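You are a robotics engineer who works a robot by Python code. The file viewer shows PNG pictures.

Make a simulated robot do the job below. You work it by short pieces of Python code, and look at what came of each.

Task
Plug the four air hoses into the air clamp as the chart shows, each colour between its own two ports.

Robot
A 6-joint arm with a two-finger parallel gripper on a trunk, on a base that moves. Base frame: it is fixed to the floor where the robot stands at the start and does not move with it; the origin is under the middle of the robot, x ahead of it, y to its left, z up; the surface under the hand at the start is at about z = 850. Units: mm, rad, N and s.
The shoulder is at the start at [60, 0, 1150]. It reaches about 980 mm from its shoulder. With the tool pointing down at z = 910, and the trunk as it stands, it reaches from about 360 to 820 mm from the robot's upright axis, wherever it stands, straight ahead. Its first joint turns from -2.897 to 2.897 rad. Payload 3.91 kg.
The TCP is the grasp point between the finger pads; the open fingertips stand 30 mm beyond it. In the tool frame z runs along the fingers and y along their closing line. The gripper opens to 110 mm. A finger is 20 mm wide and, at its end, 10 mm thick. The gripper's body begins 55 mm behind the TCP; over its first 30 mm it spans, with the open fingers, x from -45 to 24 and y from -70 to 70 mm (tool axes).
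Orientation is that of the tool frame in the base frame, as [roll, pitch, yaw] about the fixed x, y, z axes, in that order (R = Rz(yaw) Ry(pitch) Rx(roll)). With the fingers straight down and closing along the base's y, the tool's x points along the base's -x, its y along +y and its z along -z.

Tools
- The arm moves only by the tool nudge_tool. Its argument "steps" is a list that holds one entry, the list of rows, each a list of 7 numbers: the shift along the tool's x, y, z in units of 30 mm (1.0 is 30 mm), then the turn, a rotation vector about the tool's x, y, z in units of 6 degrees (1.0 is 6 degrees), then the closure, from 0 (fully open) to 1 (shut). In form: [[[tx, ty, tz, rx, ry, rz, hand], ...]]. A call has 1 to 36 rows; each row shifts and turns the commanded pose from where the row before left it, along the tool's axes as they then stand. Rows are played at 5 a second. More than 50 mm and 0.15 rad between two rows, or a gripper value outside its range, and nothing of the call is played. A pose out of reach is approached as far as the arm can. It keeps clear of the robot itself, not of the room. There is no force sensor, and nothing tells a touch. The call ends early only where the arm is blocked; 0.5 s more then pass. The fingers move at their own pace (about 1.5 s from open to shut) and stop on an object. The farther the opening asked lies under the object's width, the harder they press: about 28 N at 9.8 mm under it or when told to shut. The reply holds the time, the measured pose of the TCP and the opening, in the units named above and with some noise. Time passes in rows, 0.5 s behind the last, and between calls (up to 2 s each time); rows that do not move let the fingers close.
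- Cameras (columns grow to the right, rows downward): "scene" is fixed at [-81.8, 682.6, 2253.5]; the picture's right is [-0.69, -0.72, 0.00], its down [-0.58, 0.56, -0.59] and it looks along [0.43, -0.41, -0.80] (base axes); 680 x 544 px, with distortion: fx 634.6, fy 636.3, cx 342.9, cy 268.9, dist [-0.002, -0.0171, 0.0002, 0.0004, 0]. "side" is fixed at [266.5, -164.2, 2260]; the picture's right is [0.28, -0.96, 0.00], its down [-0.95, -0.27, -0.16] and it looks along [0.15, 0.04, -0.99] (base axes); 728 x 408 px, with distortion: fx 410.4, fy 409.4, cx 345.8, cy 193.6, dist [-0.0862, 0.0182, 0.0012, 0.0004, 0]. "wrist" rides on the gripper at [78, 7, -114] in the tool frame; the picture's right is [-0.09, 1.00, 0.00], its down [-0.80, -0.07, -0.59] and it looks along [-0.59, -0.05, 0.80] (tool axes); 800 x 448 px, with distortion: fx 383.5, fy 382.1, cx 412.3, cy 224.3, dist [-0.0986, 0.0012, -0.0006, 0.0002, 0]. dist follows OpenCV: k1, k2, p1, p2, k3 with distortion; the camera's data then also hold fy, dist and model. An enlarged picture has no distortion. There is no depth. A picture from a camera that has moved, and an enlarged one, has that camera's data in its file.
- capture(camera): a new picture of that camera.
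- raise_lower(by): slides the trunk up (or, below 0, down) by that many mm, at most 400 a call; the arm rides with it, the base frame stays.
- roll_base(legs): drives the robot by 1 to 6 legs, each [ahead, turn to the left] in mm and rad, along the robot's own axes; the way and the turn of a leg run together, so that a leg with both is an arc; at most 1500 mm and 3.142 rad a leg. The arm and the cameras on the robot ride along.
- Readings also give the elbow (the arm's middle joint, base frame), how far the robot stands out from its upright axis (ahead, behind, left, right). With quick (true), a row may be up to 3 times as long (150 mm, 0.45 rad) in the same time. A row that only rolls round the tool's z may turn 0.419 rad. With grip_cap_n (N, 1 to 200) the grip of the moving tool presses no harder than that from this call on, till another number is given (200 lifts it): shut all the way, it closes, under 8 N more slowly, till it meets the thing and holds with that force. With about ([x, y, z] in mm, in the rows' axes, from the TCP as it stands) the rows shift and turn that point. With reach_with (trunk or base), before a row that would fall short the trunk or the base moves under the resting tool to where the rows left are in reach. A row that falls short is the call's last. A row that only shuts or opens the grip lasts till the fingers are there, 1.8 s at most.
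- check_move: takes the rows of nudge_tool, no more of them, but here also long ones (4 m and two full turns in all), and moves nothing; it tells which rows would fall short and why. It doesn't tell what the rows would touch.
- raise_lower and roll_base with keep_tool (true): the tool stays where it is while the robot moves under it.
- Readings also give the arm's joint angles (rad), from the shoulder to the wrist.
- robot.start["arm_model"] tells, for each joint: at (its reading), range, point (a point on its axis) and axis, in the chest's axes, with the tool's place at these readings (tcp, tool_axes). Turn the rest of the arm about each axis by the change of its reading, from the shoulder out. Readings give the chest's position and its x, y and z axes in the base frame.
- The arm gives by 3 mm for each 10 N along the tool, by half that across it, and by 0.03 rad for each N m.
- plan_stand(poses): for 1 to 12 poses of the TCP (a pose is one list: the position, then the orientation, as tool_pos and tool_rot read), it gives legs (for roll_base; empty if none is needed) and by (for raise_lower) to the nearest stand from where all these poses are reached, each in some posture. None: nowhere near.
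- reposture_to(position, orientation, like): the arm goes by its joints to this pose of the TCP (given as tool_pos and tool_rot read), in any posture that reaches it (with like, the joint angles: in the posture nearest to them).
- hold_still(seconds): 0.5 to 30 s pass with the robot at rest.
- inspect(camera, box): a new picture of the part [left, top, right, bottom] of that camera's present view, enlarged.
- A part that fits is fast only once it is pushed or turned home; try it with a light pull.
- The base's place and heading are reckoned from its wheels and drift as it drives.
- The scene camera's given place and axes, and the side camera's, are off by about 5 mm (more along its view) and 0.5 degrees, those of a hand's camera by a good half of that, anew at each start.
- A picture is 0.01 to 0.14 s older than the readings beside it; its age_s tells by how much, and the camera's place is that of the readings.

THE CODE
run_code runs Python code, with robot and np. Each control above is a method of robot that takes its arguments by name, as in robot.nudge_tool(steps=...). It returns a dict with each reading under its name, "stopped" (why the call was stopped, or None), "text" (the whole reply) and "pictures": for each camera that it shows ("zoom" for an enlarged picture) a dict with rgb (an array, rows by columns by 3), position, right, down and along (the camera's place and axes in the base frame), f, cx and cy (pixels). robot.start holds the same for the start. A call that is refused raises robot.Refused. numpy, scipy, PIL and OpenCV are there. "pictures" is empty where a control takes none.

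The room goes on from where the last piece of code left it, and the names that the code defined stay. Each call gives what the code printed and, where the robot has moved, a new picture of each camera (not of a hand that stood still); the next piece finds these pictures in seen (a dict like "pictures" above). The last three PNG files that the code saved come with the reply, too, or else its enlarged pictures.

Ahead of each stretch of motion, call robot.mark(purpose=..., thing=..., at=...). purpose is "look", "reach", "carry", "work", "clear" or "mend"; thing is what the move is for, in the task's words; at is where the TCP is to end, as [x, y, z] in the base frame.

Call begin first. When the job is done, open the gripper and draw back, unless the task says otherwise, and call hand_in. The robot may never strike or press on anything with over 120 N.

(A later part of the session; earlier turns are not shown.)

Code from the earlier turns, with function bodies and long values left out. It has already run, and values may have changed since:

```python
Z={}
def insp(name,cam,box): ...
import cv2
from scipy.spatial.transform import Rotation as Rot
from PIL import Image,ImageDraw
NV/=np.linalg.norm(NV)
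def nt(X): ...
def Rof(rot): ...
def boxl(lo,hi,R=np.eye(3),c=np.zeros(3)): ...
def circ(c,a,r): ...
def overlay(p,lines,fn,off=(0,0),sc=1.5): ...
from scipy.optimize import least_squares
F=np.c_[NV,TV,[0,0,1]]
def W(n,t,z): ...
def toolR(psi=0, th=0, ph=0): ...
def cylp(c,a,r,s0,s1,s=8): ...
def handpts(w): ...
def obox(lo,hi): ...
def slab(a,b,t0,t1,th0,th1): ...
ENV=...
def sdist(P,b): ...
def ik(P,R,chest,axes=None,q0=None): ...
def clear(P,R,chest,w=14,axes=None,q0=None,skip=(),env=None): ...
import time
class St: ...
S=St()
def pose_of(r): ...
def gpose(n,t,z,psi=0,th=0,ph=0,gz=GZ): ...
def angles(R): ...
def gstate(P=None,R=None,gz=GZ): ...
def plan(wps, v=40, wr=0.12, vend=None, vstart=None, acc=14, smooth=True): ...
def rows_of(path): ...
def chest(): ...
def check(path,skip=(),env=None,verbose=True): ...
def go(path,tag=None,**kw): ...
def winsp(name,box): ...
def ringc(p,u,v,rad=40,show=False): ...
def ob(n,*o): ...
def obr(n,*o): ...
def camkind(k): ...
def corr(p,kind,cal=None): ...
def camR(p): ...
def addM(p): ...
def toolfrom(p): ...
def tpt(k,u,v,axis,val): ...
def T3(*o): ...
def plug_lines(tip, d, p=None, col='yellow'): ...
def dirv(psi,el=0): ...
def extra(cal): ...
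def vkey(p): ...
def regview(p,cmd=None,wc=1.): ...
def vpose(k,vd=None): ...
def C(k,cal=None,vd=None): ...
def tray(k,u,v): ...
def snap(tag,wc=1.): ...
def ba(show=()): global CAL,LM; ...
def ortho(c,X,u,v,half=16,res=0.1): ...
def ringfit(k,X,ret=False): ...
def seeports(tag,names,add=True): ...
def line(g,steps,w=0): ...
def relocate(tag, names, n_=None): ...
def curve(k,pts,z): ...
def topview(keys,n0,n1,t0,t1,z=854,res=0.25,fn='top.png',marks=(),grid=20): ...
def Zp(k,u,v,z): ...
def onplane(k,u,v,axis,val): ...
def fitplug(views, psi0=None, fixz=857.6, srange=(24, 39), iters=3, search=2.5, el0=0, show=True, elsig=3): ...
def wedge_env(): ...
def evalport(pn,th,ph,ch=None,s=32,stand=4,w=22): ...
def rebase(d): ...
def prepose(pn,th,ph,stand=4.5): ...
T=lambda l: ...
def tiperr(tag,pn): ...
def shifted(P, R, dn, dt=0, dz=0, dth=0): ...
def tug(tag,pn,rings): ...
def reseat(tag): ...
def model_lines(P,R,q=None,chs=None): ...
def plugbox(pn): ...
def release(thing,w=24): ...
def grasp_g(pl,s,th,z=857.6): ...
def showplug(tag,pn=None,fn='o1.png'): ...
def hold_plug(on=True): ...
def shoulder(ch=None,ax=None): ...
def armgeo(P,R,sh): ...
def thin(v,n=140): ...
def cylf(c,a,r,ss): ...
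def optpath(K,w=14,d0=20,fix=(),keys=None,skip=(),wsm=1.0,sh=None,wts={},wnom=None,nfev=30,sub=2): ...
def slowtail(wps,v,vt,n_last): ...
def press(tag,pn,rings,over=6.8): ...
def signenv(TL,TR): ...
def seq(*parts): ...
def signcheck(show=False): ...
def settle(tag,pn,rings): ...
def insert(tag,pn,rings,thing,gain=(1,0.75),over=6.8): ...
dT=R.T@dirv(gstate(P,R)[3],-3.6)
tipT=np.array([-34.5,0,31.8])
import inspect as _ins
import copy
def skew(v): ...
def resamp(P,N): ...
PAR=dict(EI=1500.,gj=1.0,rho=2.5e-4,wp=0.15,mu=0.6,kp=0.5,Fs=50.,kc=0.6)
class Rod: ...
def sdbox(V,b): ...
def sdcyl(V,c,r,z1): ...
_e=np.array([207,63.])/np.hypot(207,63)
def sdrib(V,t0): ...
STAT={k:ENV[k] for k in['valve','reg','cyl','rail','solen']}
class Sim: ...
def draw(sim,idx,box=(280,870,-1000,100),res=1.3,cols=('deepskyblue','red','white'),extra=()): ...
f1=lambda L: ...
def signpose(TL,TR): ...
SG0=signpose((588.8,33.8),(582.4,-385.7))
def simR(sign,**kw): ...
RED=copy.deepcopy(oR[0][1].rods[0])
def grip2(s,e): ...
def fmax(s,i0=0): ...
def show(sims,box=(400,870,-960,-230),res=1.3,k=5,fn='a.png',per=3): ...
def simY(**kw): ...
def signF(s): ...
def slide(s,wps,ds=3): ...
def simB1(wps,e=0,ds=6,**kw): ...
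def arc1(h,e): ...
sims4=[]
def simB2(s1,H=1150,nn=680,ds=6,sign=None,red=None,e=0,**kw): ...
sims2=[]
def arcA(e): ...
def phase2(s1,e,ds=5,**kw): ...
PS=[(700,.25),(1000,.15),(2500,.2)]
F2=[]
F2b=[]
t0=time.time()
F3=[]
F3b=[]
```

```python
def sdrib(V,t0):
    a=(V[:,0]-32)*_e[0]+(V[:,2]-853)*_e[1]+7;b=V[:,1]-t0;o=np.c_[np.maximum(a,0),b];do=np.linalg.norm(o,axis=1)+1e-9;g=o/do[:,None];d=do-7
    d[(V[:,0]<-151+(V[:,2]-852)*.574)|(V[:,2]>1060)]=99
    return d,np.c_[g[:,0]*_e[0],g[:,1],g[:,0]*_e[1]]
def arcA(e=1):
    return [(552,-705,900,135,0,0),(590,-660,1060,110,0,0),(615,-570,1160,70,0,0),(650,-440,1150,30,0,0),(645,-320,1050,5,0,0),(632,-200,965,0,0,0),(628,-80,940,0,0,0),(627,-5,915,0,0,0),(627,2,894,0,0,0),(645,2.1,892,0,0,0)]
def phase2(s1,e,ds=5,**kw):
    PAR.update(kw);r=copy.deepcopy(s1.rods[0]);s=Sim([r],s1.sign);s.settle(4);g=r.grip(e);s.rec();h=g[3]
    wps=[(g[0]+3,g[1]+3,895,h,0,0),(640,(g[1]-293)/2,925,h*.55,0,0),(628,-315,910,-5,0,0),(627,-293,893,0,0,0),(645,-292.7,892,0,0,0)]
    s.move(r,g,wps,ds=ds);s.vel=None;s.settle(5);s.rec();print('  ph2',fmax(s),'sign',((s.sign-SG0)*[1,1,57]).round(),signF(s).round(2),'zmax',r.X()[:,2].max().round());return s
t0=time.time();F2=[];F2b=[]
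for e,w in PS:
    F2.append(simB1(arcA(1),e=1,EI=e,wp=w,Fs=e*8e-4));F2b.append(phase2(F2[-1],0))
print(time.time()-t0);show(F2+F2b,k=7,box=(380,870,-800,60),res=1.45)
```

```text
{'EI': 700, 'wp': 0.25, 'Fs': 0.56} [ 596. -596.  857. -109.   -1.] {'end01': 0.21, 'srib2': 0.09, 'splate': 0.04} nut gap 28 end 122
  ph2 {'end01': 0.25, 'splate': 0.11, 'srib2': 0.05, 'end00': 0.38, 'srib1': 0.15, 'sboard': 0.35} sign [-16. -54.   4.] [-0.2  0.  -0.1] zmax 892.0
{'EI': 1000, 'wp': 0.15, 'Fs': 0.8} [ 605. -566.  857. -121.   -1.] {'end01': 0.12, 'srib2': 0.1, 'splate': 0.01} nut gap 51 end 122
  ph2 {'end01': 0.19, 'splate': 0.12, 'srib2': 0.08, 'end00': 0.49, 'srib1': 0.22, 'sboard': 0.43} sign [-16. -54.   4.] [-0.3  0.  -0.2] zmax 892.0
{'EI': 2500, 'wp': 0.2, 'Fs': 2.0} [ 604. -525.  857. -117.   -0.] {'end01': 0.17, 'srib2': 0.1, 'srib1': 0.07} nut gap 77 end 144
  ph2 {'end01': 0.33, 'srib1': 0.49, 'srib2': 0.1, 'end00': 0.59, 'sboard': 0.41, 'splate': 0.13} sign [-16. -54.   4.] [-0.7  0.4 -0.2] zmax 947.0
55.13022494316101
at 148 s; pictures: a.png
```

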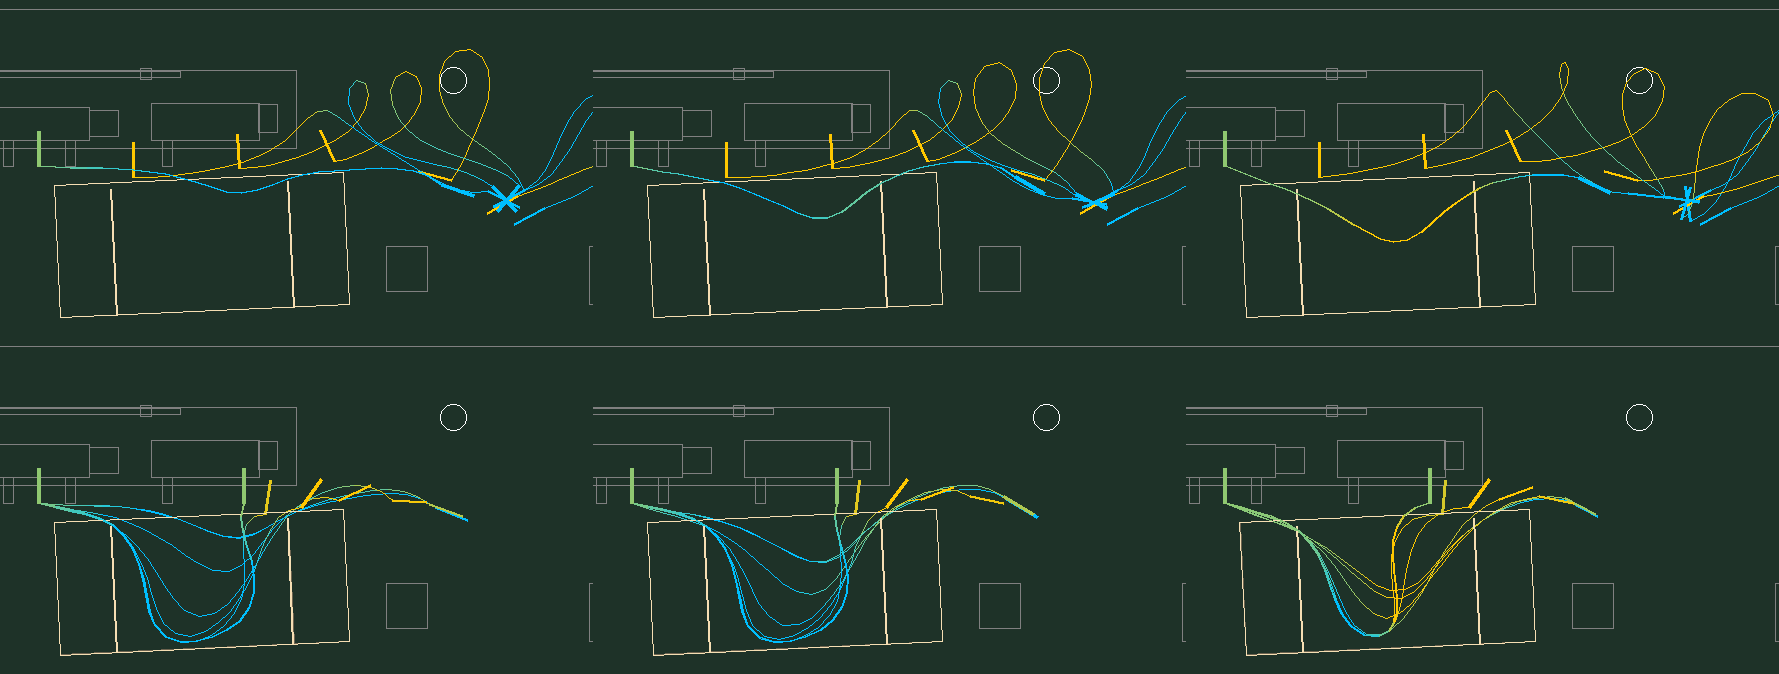

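```python
ENV['fixture']=obox((360,-765,850),(445,-645,955));ENV['rack']=obox((428,-965,850),(515,-795,960));ENV['nut']=obox((733,-618,850),(773,-578,876));ENV['rodend']=obox((675,-345,862),(715,-315,912));ENV['post']=STAT['post']
ENV['plugI']=obox((630,349,884),(666,365,900))
def standch(n,t,h):
    A=F@Rot.from_euler('z',h,degrees=True).as_matrix();return W(n,t,1150.5),A.T.tolist()
tipT_y,dT_y=tipT.copy(),dT.copy();hold_plug(False)
def evalstand(n,t,h,poses):
    ch,ax=standch(n,t,h);print('stand',n,t,h,'shoulder',nt(shoulder(ch,ax)).round())
    for nm,g,w in poses:
        P,R=gpose(*g);res,q,ok=clear(P,R,ch,w,ax,skip=[('finger','table'),('finger','valve'),('finger','cyl'),('finger','hoseR'),('finger','rail')]);print('  ',nm,ok,np.degrees(q).round().tolist(),res[:3])
poses=[('b2',(556,-711,857,137,10,0),28),('A5',(645,2,892,0,5,0),22),('A10',(645,2,892,0,10,0),22),('A10p',(627,2,892,0,10,0),22),('cor',(632,-150,955,0,10,0),14),('cor20',(640,-150,955,0,18,0),14),('cor2',(640,-300,1030,0,18,0),14),('OPEN',(622,-293,892,0,20,0),22),('b1',(604,-525,857,-117,20,0),28)]
evalstand(60,-440,-10,poses);evalstand(90,-430,-15,poses)
print(robot.plan_stand(poses=[[*gpose(*g)[0],*Rot.from_matrix(gpose(*g)[1]).as_euler('xyz')] for _,g,_ in poses])['text'])
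```

```text
stand 60 -440 -10 shoulder [ 119. -450. 1150.]
   b2 True [20.0, 43.0, 0.0, 116.0, -11.0, 12.0, -156.0] [(37.8, 'body', 'rack'), (42.1, 'body', 'fixture'), (63.6, 'flange', 'fixture')]
   A5 True [-50.0, 64.0, 0.0, 58.0, 4.0, 61.0, 38.0] [(15.7, 'finger', 'plugB'), (17.1, 'finger', 'plugP'), (21.1, 'body', 'btn1')]
   A10 True [-49.0, 67.0, 0.0, 52.0, 7.0, 68.0, 36.0] [(15.7, 'finger', 'plugB'), (15.9, 'body', 'btn1'), (15.9, 'body', 'btn2')]
   A10p True [-50.0, 65.0, 0.0, 58.0, 7.0, 65.0, 36.0] [(15.7, 'finger', 'plugB'), (17.1, 'finger', 'plugP'), (18.8, 'body', 'btn1')]
   cor True [-39.0, 48.0, 0.0, 82.0, 6.0, 59.0, 25.0] [(-1.1, 'cam', 'sign'), (37.7, 'wrist', 'chart'), (50.0, 'finger', 'plugS')]
   cor20 True [-37.0, 53.0, 0.0, 73.0, 9.0, 70.0, 23.0] [(-0.5, 'wrist', 'chart'), (20.8, 'flange', 'chart'), (22.7, 'cam', 'sign')]
   cor2 True [-24.0, 40.0, 0.0, 85.0, 5.0, 72.0, 12.0] [(59.8, 'wrist', 'chart'), (62.9, 'body', 'sign'), (69.3, 'body', 'chart')]
   OPEN True [-25.0, 52.0, 0.0, 89.0, 6.0, 59.0, 11.0] [(21.1, 'cam', 'sign'), (33.0, 'finger', 'rodend'), (33.3, 'body', 'cyl')]
   b1 True [8.0, 45.0, 0.0, 115.0, 51.0, 26.0, 52.0] [(3.4, 'body', 'holder'), (25.7, 'flange', 'holder'), (42.2, 'finger', 'holder')]
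stand 90 -430 -15 shoulder [ 148. -446. 1150.]
   b2 True [17.0, 42.0, 0.0, 120.0, -12.0, 9.0, -157.0] [(37.8, 'body', 'rack'), (42.1, 'body', 'fixture'), (63.6, 'flange', 'fixture')]
   A5 True [-56.0, 60.0, 0.0, 67.0, 4.0, 57.0, 39.0] [(15.7, 'finger', 'plugB'), (17.1, 'finger', 'plugP'), (21.1, 'body', 'btn1')]
   A10 True [-55.0, 63.0, 0.0, 62.0, 7.0, 63.0, 36.0] [(15.7, 'finger', 'plugB'), (15.9, 'body', 'btn1'), (15.9, 'body', 'btn2')]
   A10p True [-56.0, 61.0, 0.0, 66.0, 7.0, 61.0, 37.0] [(15.7, 'finger', 'plugB'), (17.1, 'finger', 'plugP'), (18.8, 'body', 'btn1')]
   cor True [-44.0, 44.0, 0.0, 89.0, 6.0, 55.0, 26.0] [(-1.1, 'cam', 'sign'), (37.6, 'wrist', 'chart'), (50.0, 'finger', 'plugS')]
   cor20 True [-43.0, 49.0, 0.0, 81.0, 9.0, 66.0, 23.0] [(-0.5, 'wrist', 'chart'), (20.8, 'flange', 'chart'), (22.7, 'cam', 'sign')]
   cor2 True [-29.0, 37.0, 0.0, 92.0, 5.0, 69.0, 12.0] [(59.9, 'wrist', 'chart'), (62.9, 'body', 'sign'), (69.3, 'body', 'chart')]
   OPEN True [-30.0, 49.0, 0.0, 95.0, 6.0, 56.0, 11.0] [(21.1, 'cam', 'sign'), (33.0, 'finger', 'rodend'), (33.3, 'body', 'cyl')]
   b1 True [5.0, 43.0, 0.0, 120.0, 55.0, 24.0, 45.0] [(3.4, 'body', 'holder'), (25.7, 'flange', 'holder'), (42.2, 'finger', 'holder')]
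legs: [[0.0, -0.785], [212.1, 0.0], [0.0, 0.785]]
by: 0.0
at 148 s; pictures: scene, wrist, side
```

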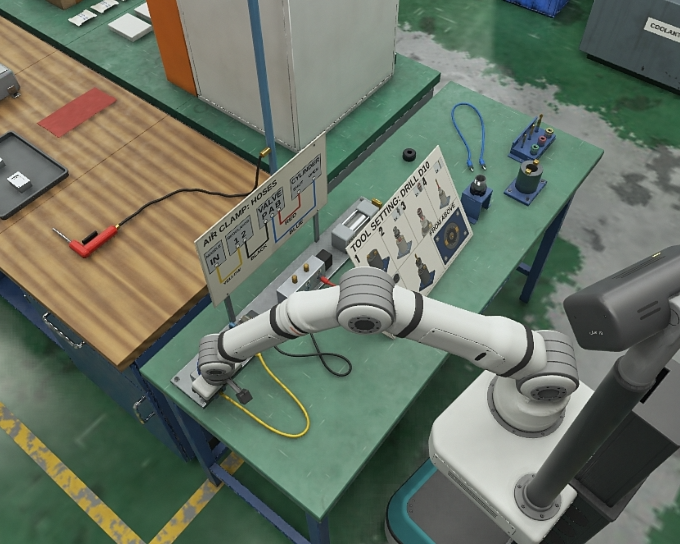

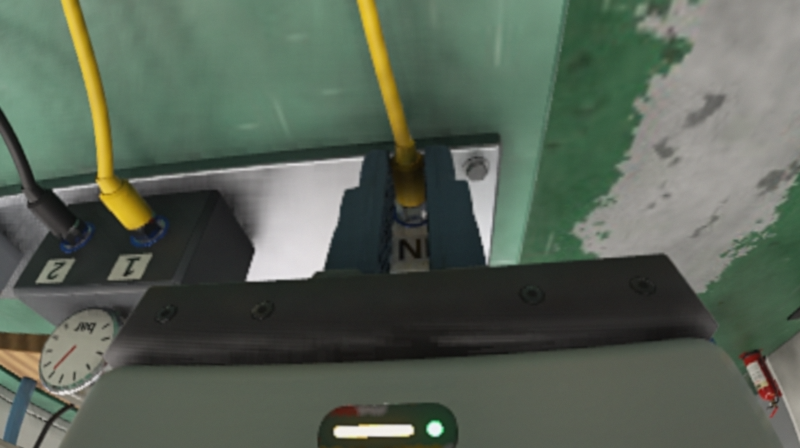

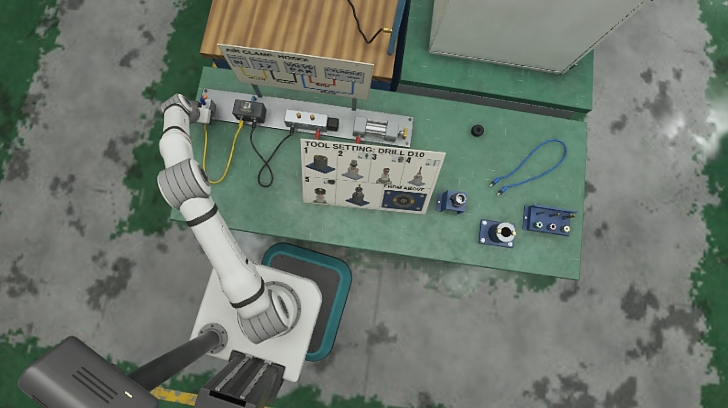

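```python
sv=(S.P,S.R,S.w);S.P,S.R,S.w=*S.seat,24
g=gstate();print(g)
wps=[(g[0]-6,g[1],915,g[3],g[4],0,24),(612,345,990,5,-8,0,26),(560,230,1130,40,0,0,28),(520,0,1190,90,3,0,28),(505,-240,1180,137,6,0,28)]
pathT=plan(wps,v=45,wr=0.14,vend=8);check(pathT,skip=[('finger','plugI'),('finger','noz')])
S.P,S.R,S.w=sv
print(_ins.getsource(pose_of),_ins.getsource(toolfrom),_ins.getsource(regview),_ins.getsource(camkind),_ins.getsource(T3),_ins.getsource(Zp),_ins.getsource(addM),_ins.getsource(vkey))
```

```text
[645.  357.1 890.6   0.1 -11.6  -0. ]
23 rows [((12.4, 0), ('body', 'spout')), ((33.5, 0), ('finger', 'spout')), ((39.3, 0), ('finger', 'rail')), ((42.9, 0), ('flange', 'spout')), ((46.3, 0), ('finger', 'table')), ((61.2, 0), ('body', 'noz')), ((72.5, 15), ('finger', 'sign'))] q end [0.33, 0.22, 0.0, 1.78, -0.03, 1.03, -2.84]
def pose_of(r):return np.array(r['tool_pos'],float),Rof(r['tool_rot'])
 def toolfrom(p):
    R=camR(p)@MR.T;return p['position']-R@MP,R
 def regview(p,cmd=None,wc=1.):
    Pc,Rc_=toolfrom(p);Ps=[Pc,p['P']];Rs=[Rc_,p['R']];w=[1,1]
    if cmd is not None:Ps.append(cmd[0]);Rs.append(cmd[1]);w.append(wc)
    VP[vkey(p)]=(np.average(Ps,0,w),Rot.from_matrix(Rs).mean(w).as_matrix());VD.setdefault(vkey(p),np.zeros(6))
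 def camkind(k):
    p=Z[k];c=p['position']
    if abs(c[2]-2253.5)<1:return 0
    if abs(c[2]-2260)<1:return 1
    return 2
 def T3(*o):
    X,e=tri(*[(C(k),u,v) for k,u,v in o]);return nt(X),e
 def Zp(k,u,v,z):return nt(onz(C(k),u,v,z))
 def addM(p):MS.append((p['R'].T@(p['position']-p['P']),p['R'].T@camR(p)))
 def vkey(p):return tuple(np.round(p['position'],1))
at 148 s; pictures: none, as the robot has not moved
```

```python
release("yellow hose")
g=gstate()
wps=[(g[0]-6,g[1],915,g[3],g[4],0,24),(612,345,990,5,-8,0,26),(560,230,1130,38,0,0,28),(520,0,1190,85,3,0,28),(505,-240,1180,130,6,0,28)]
pathT=plan(wps,v=45,wr=0.14,vend=8)
go(pathT[:4])
robot.mark(purpose="reach",thing="blue hose",at=pathT[-1][0].round().tolist())
go(plan(wps[1:],v=45,wr=0.14,vend=8,vstart=15)) if False else go(pathT[4:])
a=insp('k10','scene',[270,235,390,345]);Image.fromarray(a['rgb']).save('a.png')
insp('k11','side',[165,85,345,215]);Image.fromarray(Z['k11']['rgb']).save('b.png')
```

```text
t 149.4 cmd [645.  357.1 890.6   0.1 -11.6  -0. ] meas [644.5 356.7 890.4  -0.1 -11.6   0.1] w 23.5 chest [-0.9, -1.0, 1149.8]
t 150.9 cmd [ 607.   340.5 1003.8    6.6   -7.3   -0. ] meas [ 607.   341.5 1004.6    6.8   -7.3    0.1] w 26.8 chest [-1.1, -1.2, 1149.8]
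t 155.1 cmd [ 505. -240. 1180.  130.    6.   -0.] meas [ 506.4 -238.5 1181.2  129.8    5.9    0.1] w 27.7 chest [-1.0, -1.0, 1149.8]
at 155 s; pictures: scene, wrist, side, a.png, b.png
```

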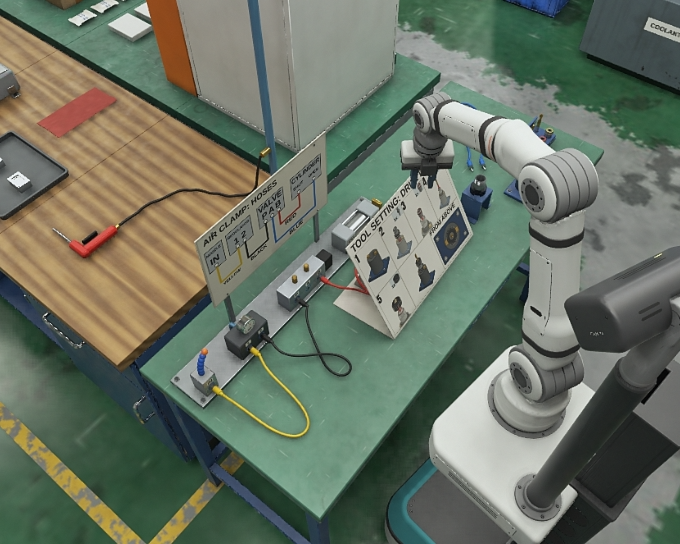

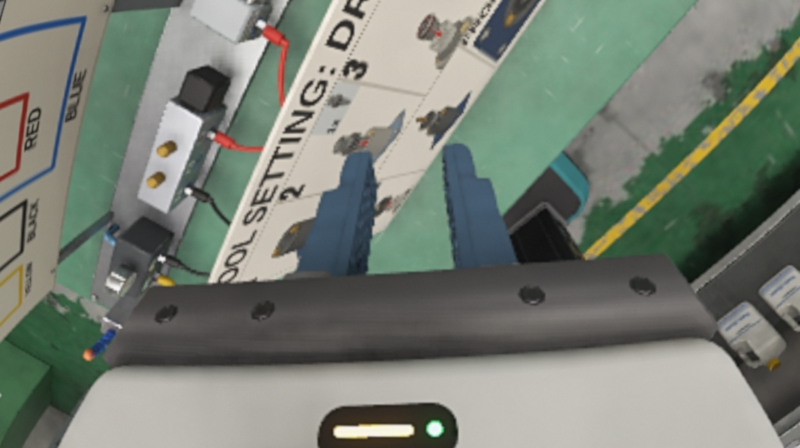

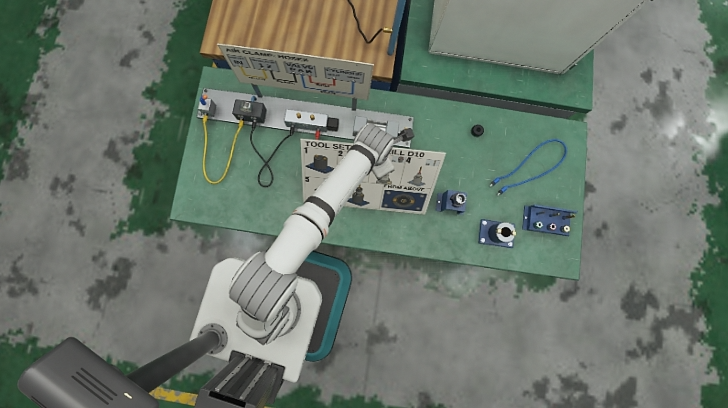

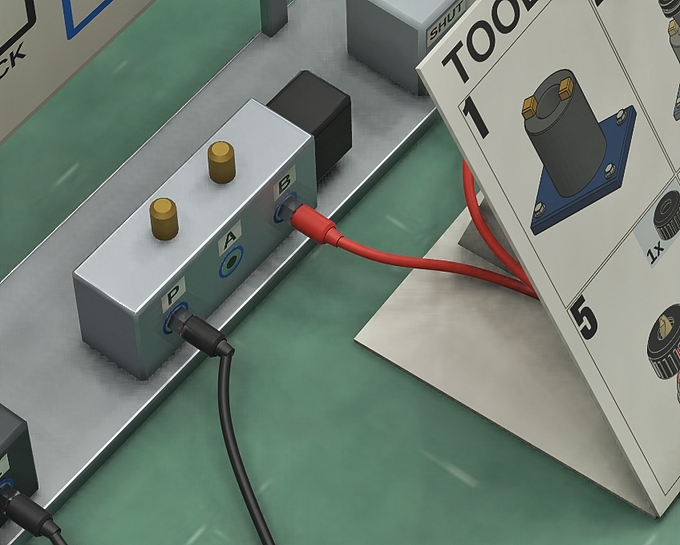

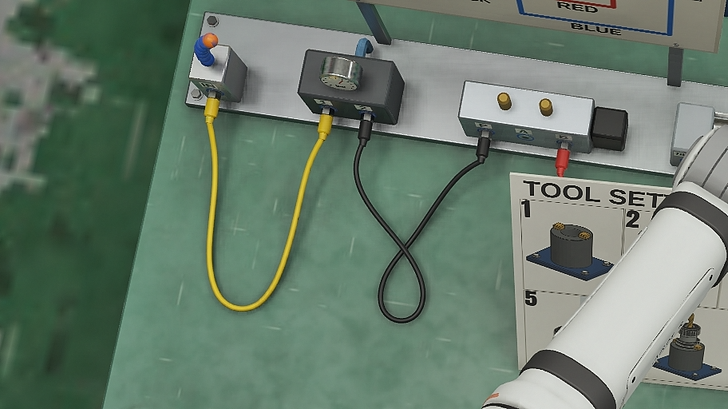

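```python
overlay(C('k10'),[(np.array([W(*x) for x in RED.X()]),'cyan')],'a.png',sc=1.3)
insp('m1','scene',[395,85,470,200]);insp('m2','side',[350,110,430,195]);snap('m0')
def handlines(P,R,w):
    L=[]
    for lo,hi in[((-10,w/2,0),(10,w/2+10,30)),((-10,-w/2-10,0),(10,-w/2,30)),((-45,-56,-110),(24,56,-55))]:
        for ln in boxl(lo,hi):L.append((np.array(ln[0] if isinstance(ln,tuple) else ln)@R.T+P,'cyan'))
    return L
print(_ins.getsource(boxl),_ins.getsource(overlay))
Image.fromarray(np.hstack([cv2.resize(Z['m1']['rgb'],None,fx=700/Z['m1']['rgb'].shape[0],fy=700/Z['m1']['rgb'].shape[0]),cv2.resize(Z['m2']['rgb'],None,fx=700/Z['m2']['rgb'].shape[0],fy=700/Z['m2']['rgb'].shape[0])])).save('b.png');print(Z['m1']['rgb'].shape,Z['m2']['rgb'].shape)
print(S.last['text'])
```

```text
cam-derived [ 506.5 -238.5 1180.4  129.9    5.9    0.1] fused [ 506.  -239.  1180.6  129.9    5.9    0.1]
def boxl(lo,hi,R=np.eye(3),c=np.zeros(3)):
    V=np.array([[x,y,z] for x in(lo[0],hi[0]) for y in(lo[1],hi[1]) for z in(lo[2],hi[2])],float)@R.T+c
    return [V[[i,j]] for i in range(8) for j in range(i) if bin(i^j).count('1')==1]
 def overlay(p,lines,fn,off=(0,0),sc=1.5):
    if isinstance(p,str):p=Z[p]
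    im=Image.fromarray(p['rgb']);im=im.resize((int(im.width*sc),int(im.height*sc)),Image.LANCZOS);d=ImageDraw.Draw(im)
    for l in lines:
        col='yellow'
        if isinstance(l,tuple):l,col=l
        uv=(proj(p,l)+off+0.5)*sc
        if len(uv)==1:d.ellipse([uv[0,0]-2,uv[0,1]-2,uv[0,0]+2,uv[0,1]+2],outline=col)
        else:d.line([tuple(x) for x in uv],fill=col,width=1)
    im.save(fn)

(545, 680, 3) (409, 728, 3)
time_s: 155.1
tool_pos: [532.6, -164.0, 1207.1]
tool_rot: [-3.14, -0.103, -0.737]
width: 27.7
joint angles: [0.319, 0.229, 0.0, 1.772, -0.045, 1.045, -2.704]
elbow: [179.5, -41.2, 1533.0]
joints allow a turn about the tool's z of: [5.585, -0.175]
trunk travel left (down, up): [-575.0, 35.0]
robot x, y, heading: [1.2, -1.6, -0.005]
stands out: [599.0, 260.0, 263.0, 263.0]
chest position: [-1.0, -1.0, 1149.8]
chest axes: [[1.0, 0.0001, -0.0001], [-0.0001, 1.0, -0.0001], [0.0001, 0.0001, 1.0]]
at 155 s; pictures: a.png
```

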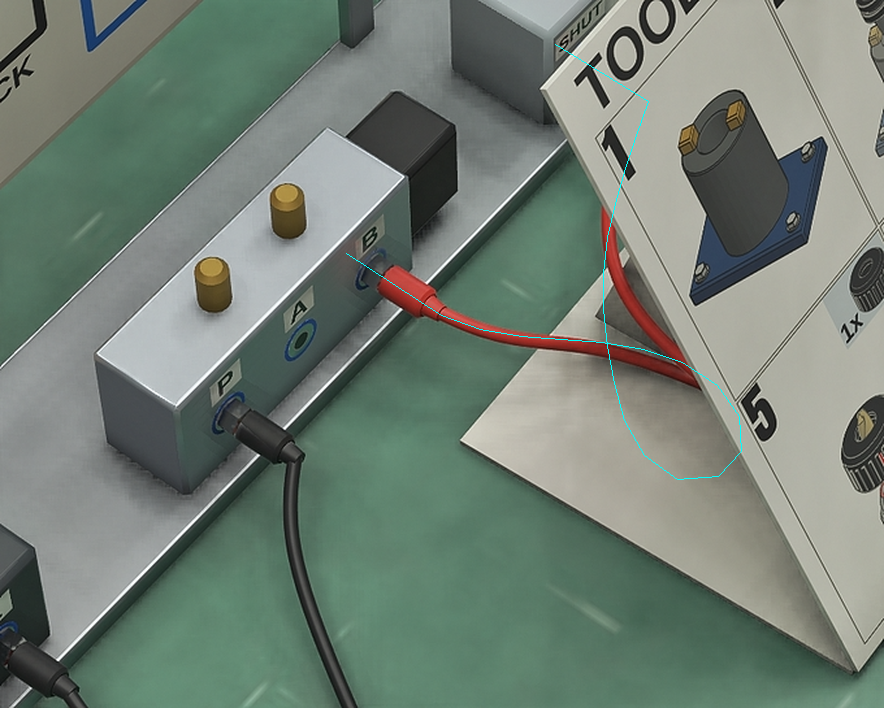

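```python
r0=S.last;ODO0=[v for k,v in r0.items() if k.startswith('robot x')][0];print(ODO0)
robot.mark(purpose="reach",thing="blue hose",at=W(538,-672,1206).round().tolist())
r=robot.roll_base(legs=[[0,-1.33],[420,0],[0,1.30]]);print(r['text']);S.rollr=r
```

```text
[1.2, -1.6, -0.005]
time_s: 165.5
tool_pos: [624.6, -629.3, 1205.1]
tool_rot: [-3.14, -0.103, -0.787]
width: 27.7
joint angles: [0.319, 0.229, 0.0, 1.772, -0.045, 1.044, -2.712]
elbow: [282.5, -482.6, 1531.1]
trunk travel left (down, up): [-575.0, 35.0]
robot x, y, heading: [103.7, -435.3, -0.056]
stands out: [599.0, 260.0, 263.0, 263.0]
chest position: [103.6, -433.7, 1149.5]
chest axes: [[0.9983, -0.0577, 0.0001], [0.0577, 0.9983, -0.0001], [-0.0001, 0.0001, 1.0]]
at 166 s; pictures: scene, wrist, side
```

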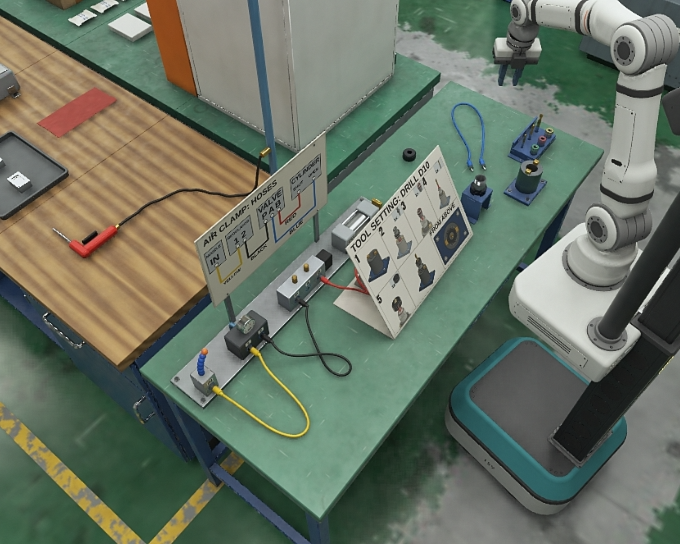

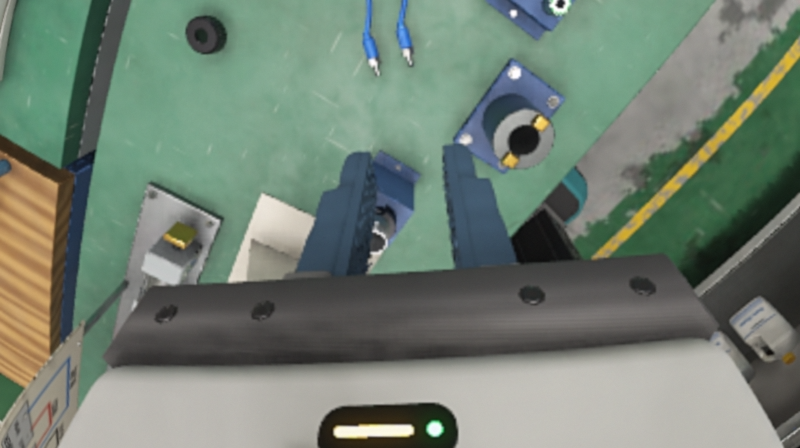

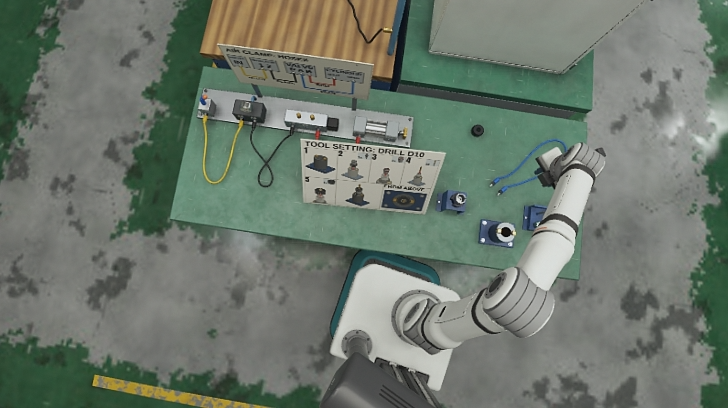

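```python
S.last=S.rollr
ODO=np.zeros(3)  # dx,dy,dyaw about ODC
ODC=np.array([103.7,-435.3,0])
def odoR():return Rot.from_euler('z',ODO[2]).as_matrix()
def odoP(p):return odoR()@(np.array(p,float)-ODC)+ODC+[ODO[0],ODO[1],0]
def fixpic(p):
    p['position']=odoP(p['position'])
    for k in('right','down','along'):p[k]=odoR()@np.array(p[k])
    return p
snap('j0',1e-6)
winsp('j0a',[110,150,290,290]);winsp('j0b',[430,0,610,190]);winsp('j0c',[300,0,460,90])
insp('q1','side',[385,105,430,150]);insp('q2','side',[470,212,525,255]);insp('q3','scene',[345,180,395,220]);insp('q4','scene',[495,150,555,210])
def tile(keys,fn,h=400,per=4):
    ims=[]
    for k in keys:
        im=Image.fromarray(Z[k]['rgb']);d=ImageDraw.Draw(im);d.text((3,3),k+str(im.size),fill='cyan');ims.append(np.array(im))
    Hh=max(i.shape[0] for i in ims);Ww=max(i.shape[1] for i in ims);ims=[np.pad(i,((0,Hh-i.shape[0]),(0,Ww-i.shape[1]),(0,0))) for i in ims]
    while len(ims)%per:ims.append(ims[0]*0)
    Image.fromarray(np.vstack([np.hstack(ims[i:i+per]) for i in range(0,len(ims),per)])).save(fn);print(fn,'cell',Ww,Hh)
tile(['j0a','j0b'],'a.png',per=2);tile(['q1','q2','q3','q4'],'b.png',per=2)
```

```text
cam-derived [ 534.6 -712.7 1181.3  127.1    6.1    0.2] fused [ 533.6 -712.4 1180.3  127.     6.     0.1]
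a.png cell 800 448
b.png cell 728 545
at 166 s; pictures: a.png, b.png
```

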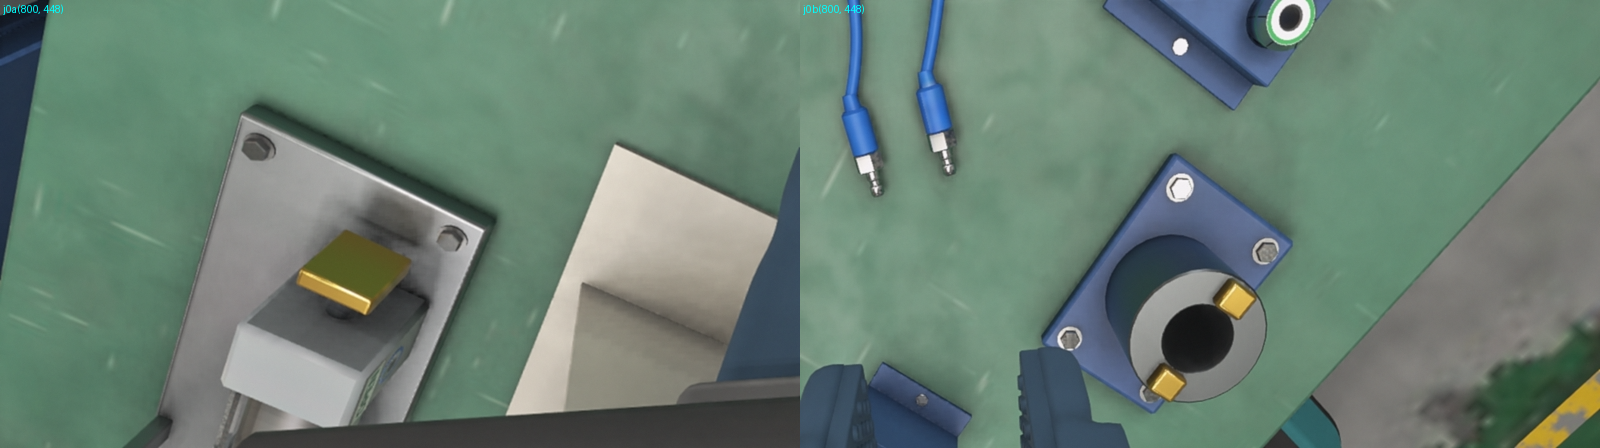

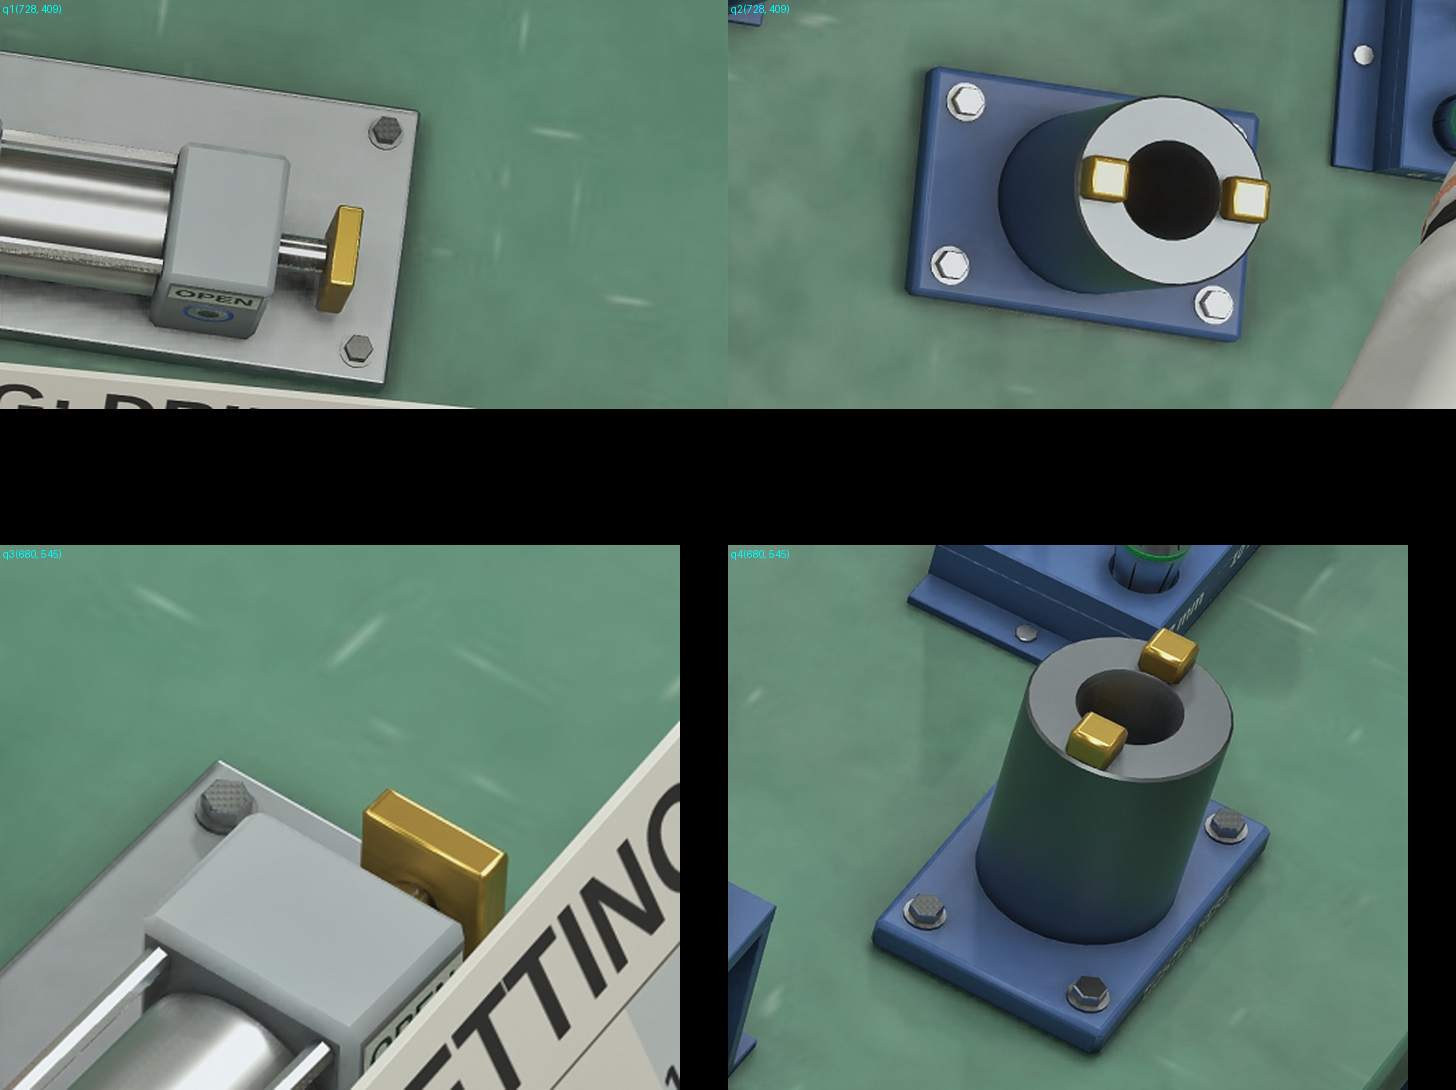

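```python
Ls=[(T3(('q1',387,130),('q3',226,250)),'j0a',(256,148)),(T3(('q2',239,101),('q4',199,361)),'j0b',(270,340)),(T3(('q2',488,303),('q4',501,275)),'j0b',(466,252)),(T3(('q2',636,54),('q4',299,87)),'j0b',(380,46)),(T3(('q2',380,176),('q4',371,186)),'j0b',(366,383)),(T3(('q2',520,200),('q4',443,102)),'j0b',(436,298))]
Ls.append(((Zp('q1',359,348,Ls[0][0][0][2]),0),'j0a',(449,240)))
A_=[];B_=[]
for (X,e),k,uv in Ls:
    Y=Zp(k,*uv,X[2]);print(X,np.round(e,1),Y-X);A_.append(W(*Y));B_.append(W(*X))
A_=np.array(A_);B_=np.array(B_)
def f(x):
    ODO[:]=x;return np.array([odoP(a)-b for a,b in zip(A_,B_)])[:,:2].ravel()
s_=least_squares(f,np.zeros(3),x_scale=[1,1,.002]);print(s_.x[:2],np.degrees(s_.x[2]),s_.fun.round(1));ODO[:]=s_.x
```

```text
[ 758.3 -355.2  866.5] [0.3 0.3] [  2.5 -20.7   0. ]
[ 429.5 -654.1  867.4] [0. 0.] [  1.7 -16.4   0. ]
[ 369.7 -750.2  867.5] [0.2 0.2] [  1.3 -15.3  -0. ]
[ 469.8 -801.6  854.9] [0.1 0.1] [ -0.5 -15.2   0. ]
[ 400.2 -678.1  946.8] [0.2 0.2] [  2.4 -16.3   0. ]
[ 399.5 -726.1  947. ] [0.2 0.2] [  2.5 -17.1   0. ]
[ 668.2 -355.3  866.5] 0 [  3.5 -19.1   0. ]
[-5.3 12.9] 0.456592588881251 [-1.2 -1.7  0.   0.2  0.3  0.9 -1.2  1.6  1.   0.2  1.5 -0.6 -0.4 -0.7]
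at 166 s; pictures: none, as the robot has not moved
```

```python
def fixr(r):
    r=dict(r);r['raw']={k:r[k] for k in('tool_pos','tool_rot','chest position','chest axes')}
    r['tool_pos']=odoP(r['tool_pos']);r['tool_rot']=Rot.from_matrix(odoR()@Rof(r['tool_rot'])).as_euler('xyz');r['chest position']=odoP(r['chest position']).round(1);r['chest axes']=(np.array(r['chest axes'])@odoR().T).tolist();return r
def go(path,tag=None,**kw):
    for i in range(0,len(path),36):
        seg=path[i:i+36]
        r=fixr(robot.nudge_tool(steps=[rows_of(seg)],**kw));S.last=r
        S.P,S.R,S.w=seg[-1]
        if r['stopped']:print('STOPPED',r['text']);break
    P,R=pose_of(r);S.log.append((S.P,S.R,r))
    print('t',r['time_s'],'cmd',gstate(),'meas',gstate(P,R),'w',r['width'],'chest',r['chest position'],'q',np.degrees(r['joint angles']).round())
    return r
def snap(tag,wc=1.):
    r=robot.capture(camera='wrist');p=fixpic(dict(r['pictures']['wrist']));p['P'],p['R']=pose_of(S.last);Z[tag]=p;addM(p);regview(p,(S.P,S.R),wc)
    print('cam-derived',gstate(*toolfrom(p)),'fused',gstate(*vpose(tag)));return p
def winsp(name,box):
    p=fixpic(dict(robot.inspect(camera='wrist',box=box)['pictures']['zoom']));Z[name]=p;p['P'],p['R']=pose_of(S.last);return p
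def setodo(x):
    # change the drift estimate and carry the commanded pose with it
    Ri=odoR().T;p=Ri@(S.P-ODC-[ODO[0],ODO[1],0])+ODC;R=Ri@S.R;ODO[:]=x;S.P=odoP(p);S.R=odoR()@R;S.last=fixr({**S.last,**S.last['raw']})
S.last=fixr(S.rollr)
# commanded pose rode with the base
Rb=Rot.from_euler('z',-0.056+0.005).as_matrix();Pc_=Rb@(S.P-[1.2,-1.6,0])+ODC;S.P=odoP(Pc_);S.R=odoR()@Rb@S.R
print(gstate(),gstate(*pose_of(S.last)));snap('j1');print(nt(shoulder()))
insp('s_k','scene',[452,145,502,185]);insp('d_k','side',[478,168,522,200]);winsp('j1c',[330,10,450,85])
tile(['s_k','d_k','j1c'],'a.png',per=2)
```

```text
[ 532.1 -691.7 1180.   127.5    6.    -0. ] [ 531.4 -694.7 1179.2  127.4    5.9    0.1]
cam-derived [ 533.3 -695.3 1181.3  127.6    6.1    0.2] fused [ 532.2 -693.9 1180.2  127.5    6.     0.1]
[  97.8 -441.7 1149.5]
a.png cell 800 545
at 166 s; pictures: a.png
```

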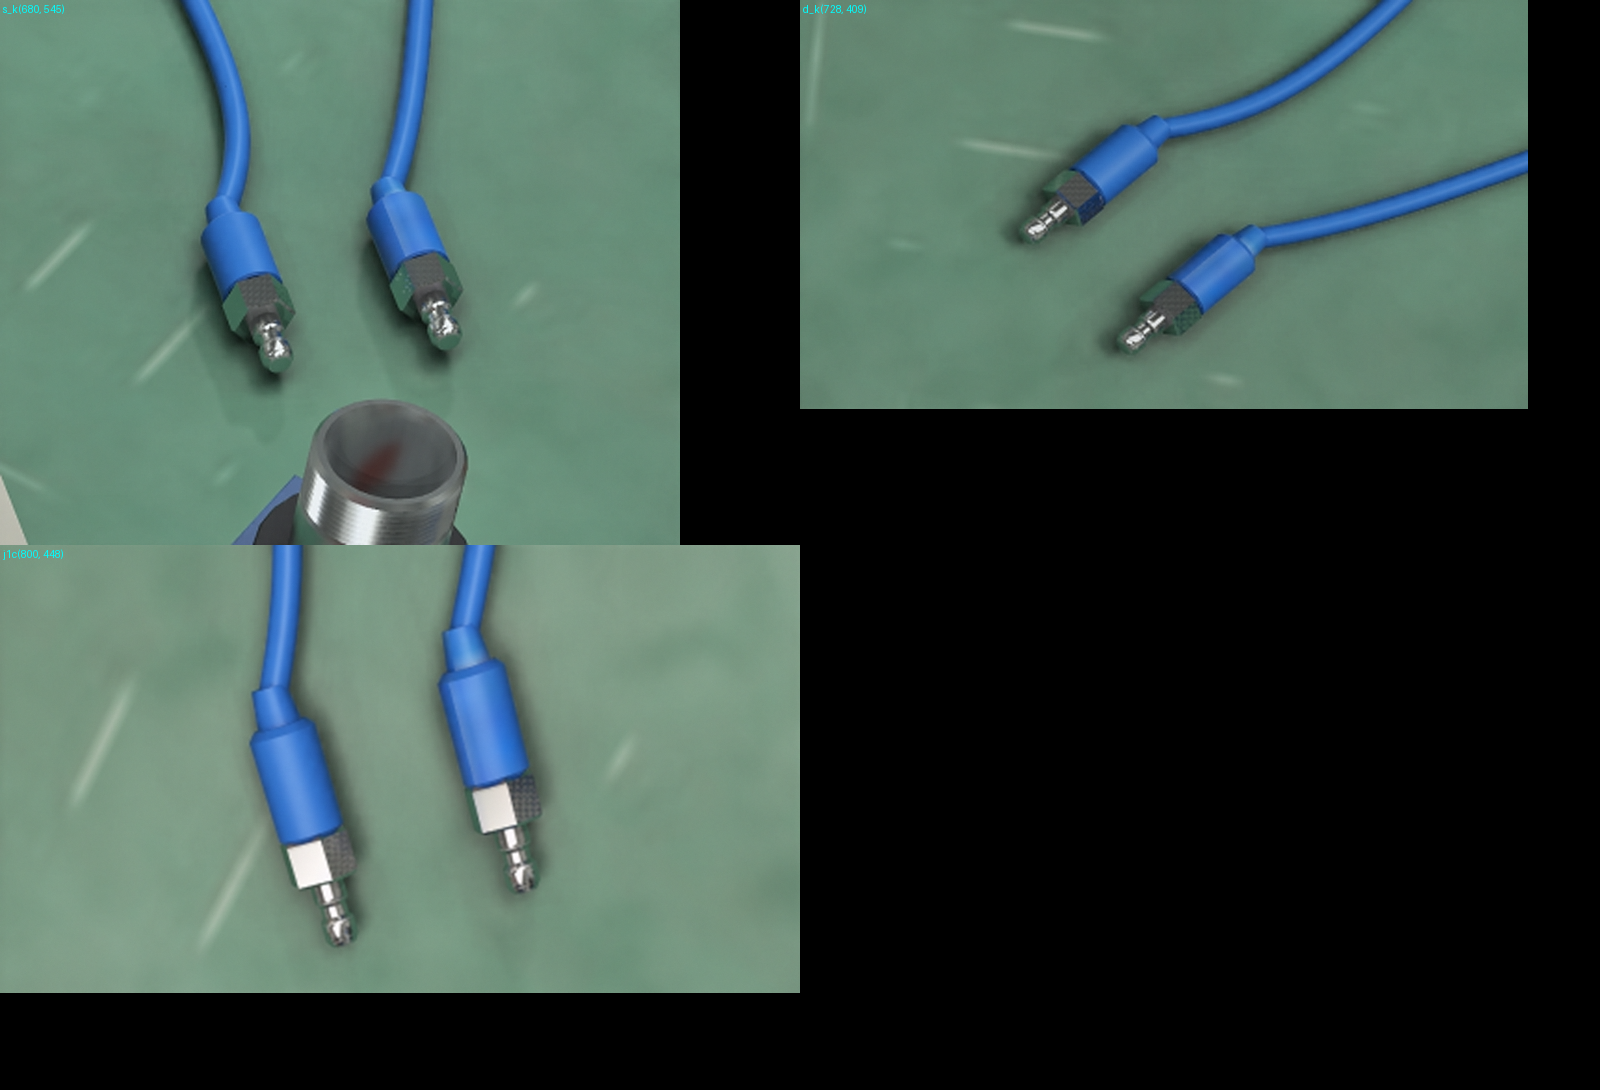

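```python
pb=fitplug({'s_k':[(445,334,3),(386,186,49.5)],'d_k':[(320,349,0.5),(387,293,21.7),(461,232,49.5)]},fixz=857.3)
pw=fitplug({'j1c':[(526,348,0.5),(502,237,21.7),(461,83,49.5)]},fixz=857.3,el0=pb[3],elsig=.1,show=False)
gb=grasp_g(pb,33,8,857.3);print(gb)
tipT=toolR(0,8,0).T@(NV*33)+[0,0,26];dT=toolR(0,8,0).T@NV;print(tipT,dT);hold_plug(True)
K=[(560,-700,1000,130,8,0),(585,-665,1090,120,5,0),(615,-575,1165,100,2,0),(650,-450,1155,85,0,0),(660,-330,1060,75,0,0),(660,-220,990,70,0,0),(650,-130,960,60,2,0),(640,-60,945,40,5,0),(630,-12,925,12,8,0),(628,2,893,0,8,0)]
YA=optpath(K,d0=30,keys=['sign','chart','valve','btn1','btn2','cyl','solen','rib1','rib2','plugP','plugB','plugS','hoseR'],wts={('plug','valve'):0.15,('finger','plugB'):.5,('finger','plugP'):.5,('finger','valve'):.3})
```

```text
tip [ 534.2 -692.7  854.5] psi 137.8 el -3.3 r 6.89 grip(32) [ 557.9 -714.2  856.3] rms 0.9 32
tip [ 531.9 -688.7  855.7] psi 137.4 el -3.3 r 6.81 grip(32) [ 555.4 -710.3  857.5] rms 0.63 16
[ 558.6 -714.8  857.3  137.8    8.     0. ]
[-32.7   0.   21.4] [-1.   0.  -0.1]
[ 560. -700. 1000.  130.    8.    0.] [(191.3, 'body', 'sign'), (210.5, 'flange', 'sign'), (216.4, 'wrist', 'sign')] 505
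[ 599.1 -622.  1008.   124.     7.5   -5.3] [(110.8, 'body', 'sign'), (125.9, 'flange', 'sign'), (139.7, 'wrist', 'sign')] 529
[ 632.7 -534.2 1012.2  117.6    7.8   -9.6] [(46.3, 'body', 'sign'), (59.2, 'flange', 'sign'), (87.6, 'finger', 'sign')] 563
[ 655.  -433.5 1010.   110.5    9.5  -11.5] [(25.3, 'body', 'sign'), (60.5, 'flange', 'sign'), (64.5, 'finger', 'sign')] 595
[ 661.2 -325.1 1001.2  102.2   12.8  -10.1] [(38.6, 'body', 'sign'), (55.3, 'wrist', 'chart'), (65.2, 'body', 'chart')] 621
[ 656.8 -217.7  986.3   91.5   16.5   -6.9] [(27.3, 'wrist', 'chart'), (29.9, 'body', 'chart'), (42.8, 'body', 'sign')] 654
[ 647.6 -121.1  966.5   77.1   19.2   -3.5] [(30.5, 'wrist', 'chart'), (34.2, 'body', 'chart'), (38.5, 'plug', 'valve')] 700
[638.  -45.  942.7  57.4  19.5  -0.6] [(11.9, 'plug', 'valve'), (13.3, 'finger', 'valve'), (26.4, 'finger', 'btn2')] 743
[633.   -0.9 915.7  31.1  15.9   0.9] [(3.2, 'plug', 'valve'), (12.6, 'finger', 'valve'), (20.3, 'finger', 'plugB')] 756
[628.   2. 893.   0.   8.   0.] [(5.0, 'plug', 'valve'), (19.7, 'finger', 'plugB'), (21.1, 'finger', 'plugP')] 716
at 166 s; pictures: fit.png
```

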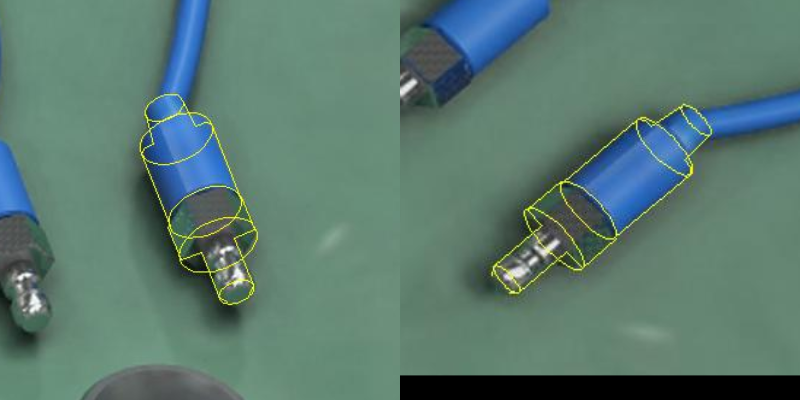

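```python
CW=[(558,-714,900,137,8,0),(585,-665,1070,122,6,0),(615,-575,1160,102,5,0),(652,-450,1150,88,6,0),(660,-330,1060,78,8,0),(657,-220,990,70,10,0),(648,-125,965,60,10,0),(635,-50,950,40,10,0),(626,-6,925,12,8,0),(627,2,893,0,5,0)]
sv=(S.P,S.R,S.w);S.P,S.R=gpose(*gb);S.w=0
pth=plan([(*c,0) for c in CW],v=32,wr=.12)
ql=S.last['joint angles'];S.last['joint angles']=ik(S.P,S.R,*chest())[0].tolist();print(np.degrees(S.last['joint angles']).round());check(pth,skip=[('finger','table'),('plug','table')]);S.last['joint angles']=ql
S.P,S.R,S.w=sv
t0=time.time();F2=[]
for e,w in PS:F2.append(simB1([(*c[:4],c[4]-8,c[5]) for c in CW]+[(645,2,892,0,0,0)],e=1,EI=e,wp=w,Fs=e*8e-4))
print(time.time()-t0);show(F2,k=9,box=(380,870,-950,60),res=1.1,per=2)
```

```text
[  19.   45.    0.  109.   -6.   18. -163.]
39 rows [((-1.9, 33), ('cam', 'sign')), ((5.9, 38), ('plug', 'valve')), ((17.9, 36), ('finger', 'plugB')), ((21.1, 38), ('finger', 'plugP')), ((21.7, 31), ('finger', 'valve')), ((22.0, 38), ('fore', 'sign')), ((22.4, 36), ('finger', 'hoseR'))] q end [-0.87, 1.11, 0.0, 1.04, 0.06, 1.06, 0.65]
{'EI': 700, 'wp': 0.25, 'Fs': 0.56} [ 599. -596.  857. -108.   -1.] {'end01': 0.21, 'srib2': 0.09, 'splate': 0.04} nut gap 20 end 120
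{'EI': 1000, 'wp': 0.15, 'Fs': 0.8} [ 601. -561.  857.  -90.   -1.] {'end01': 1.63, 'srib2': 4.57} nut gap 43 end 130
{'EI': 2500, 'wp': 0.2, 'Fs': 2.0} [ 599. -514.  862.  -76.  -19.] {'end01': 2.75, 'srib2': 3.5, 'sboard': 0.05} nut gap 62 end 138
45.99039340019226
at 166 s; pictures: a.png
```

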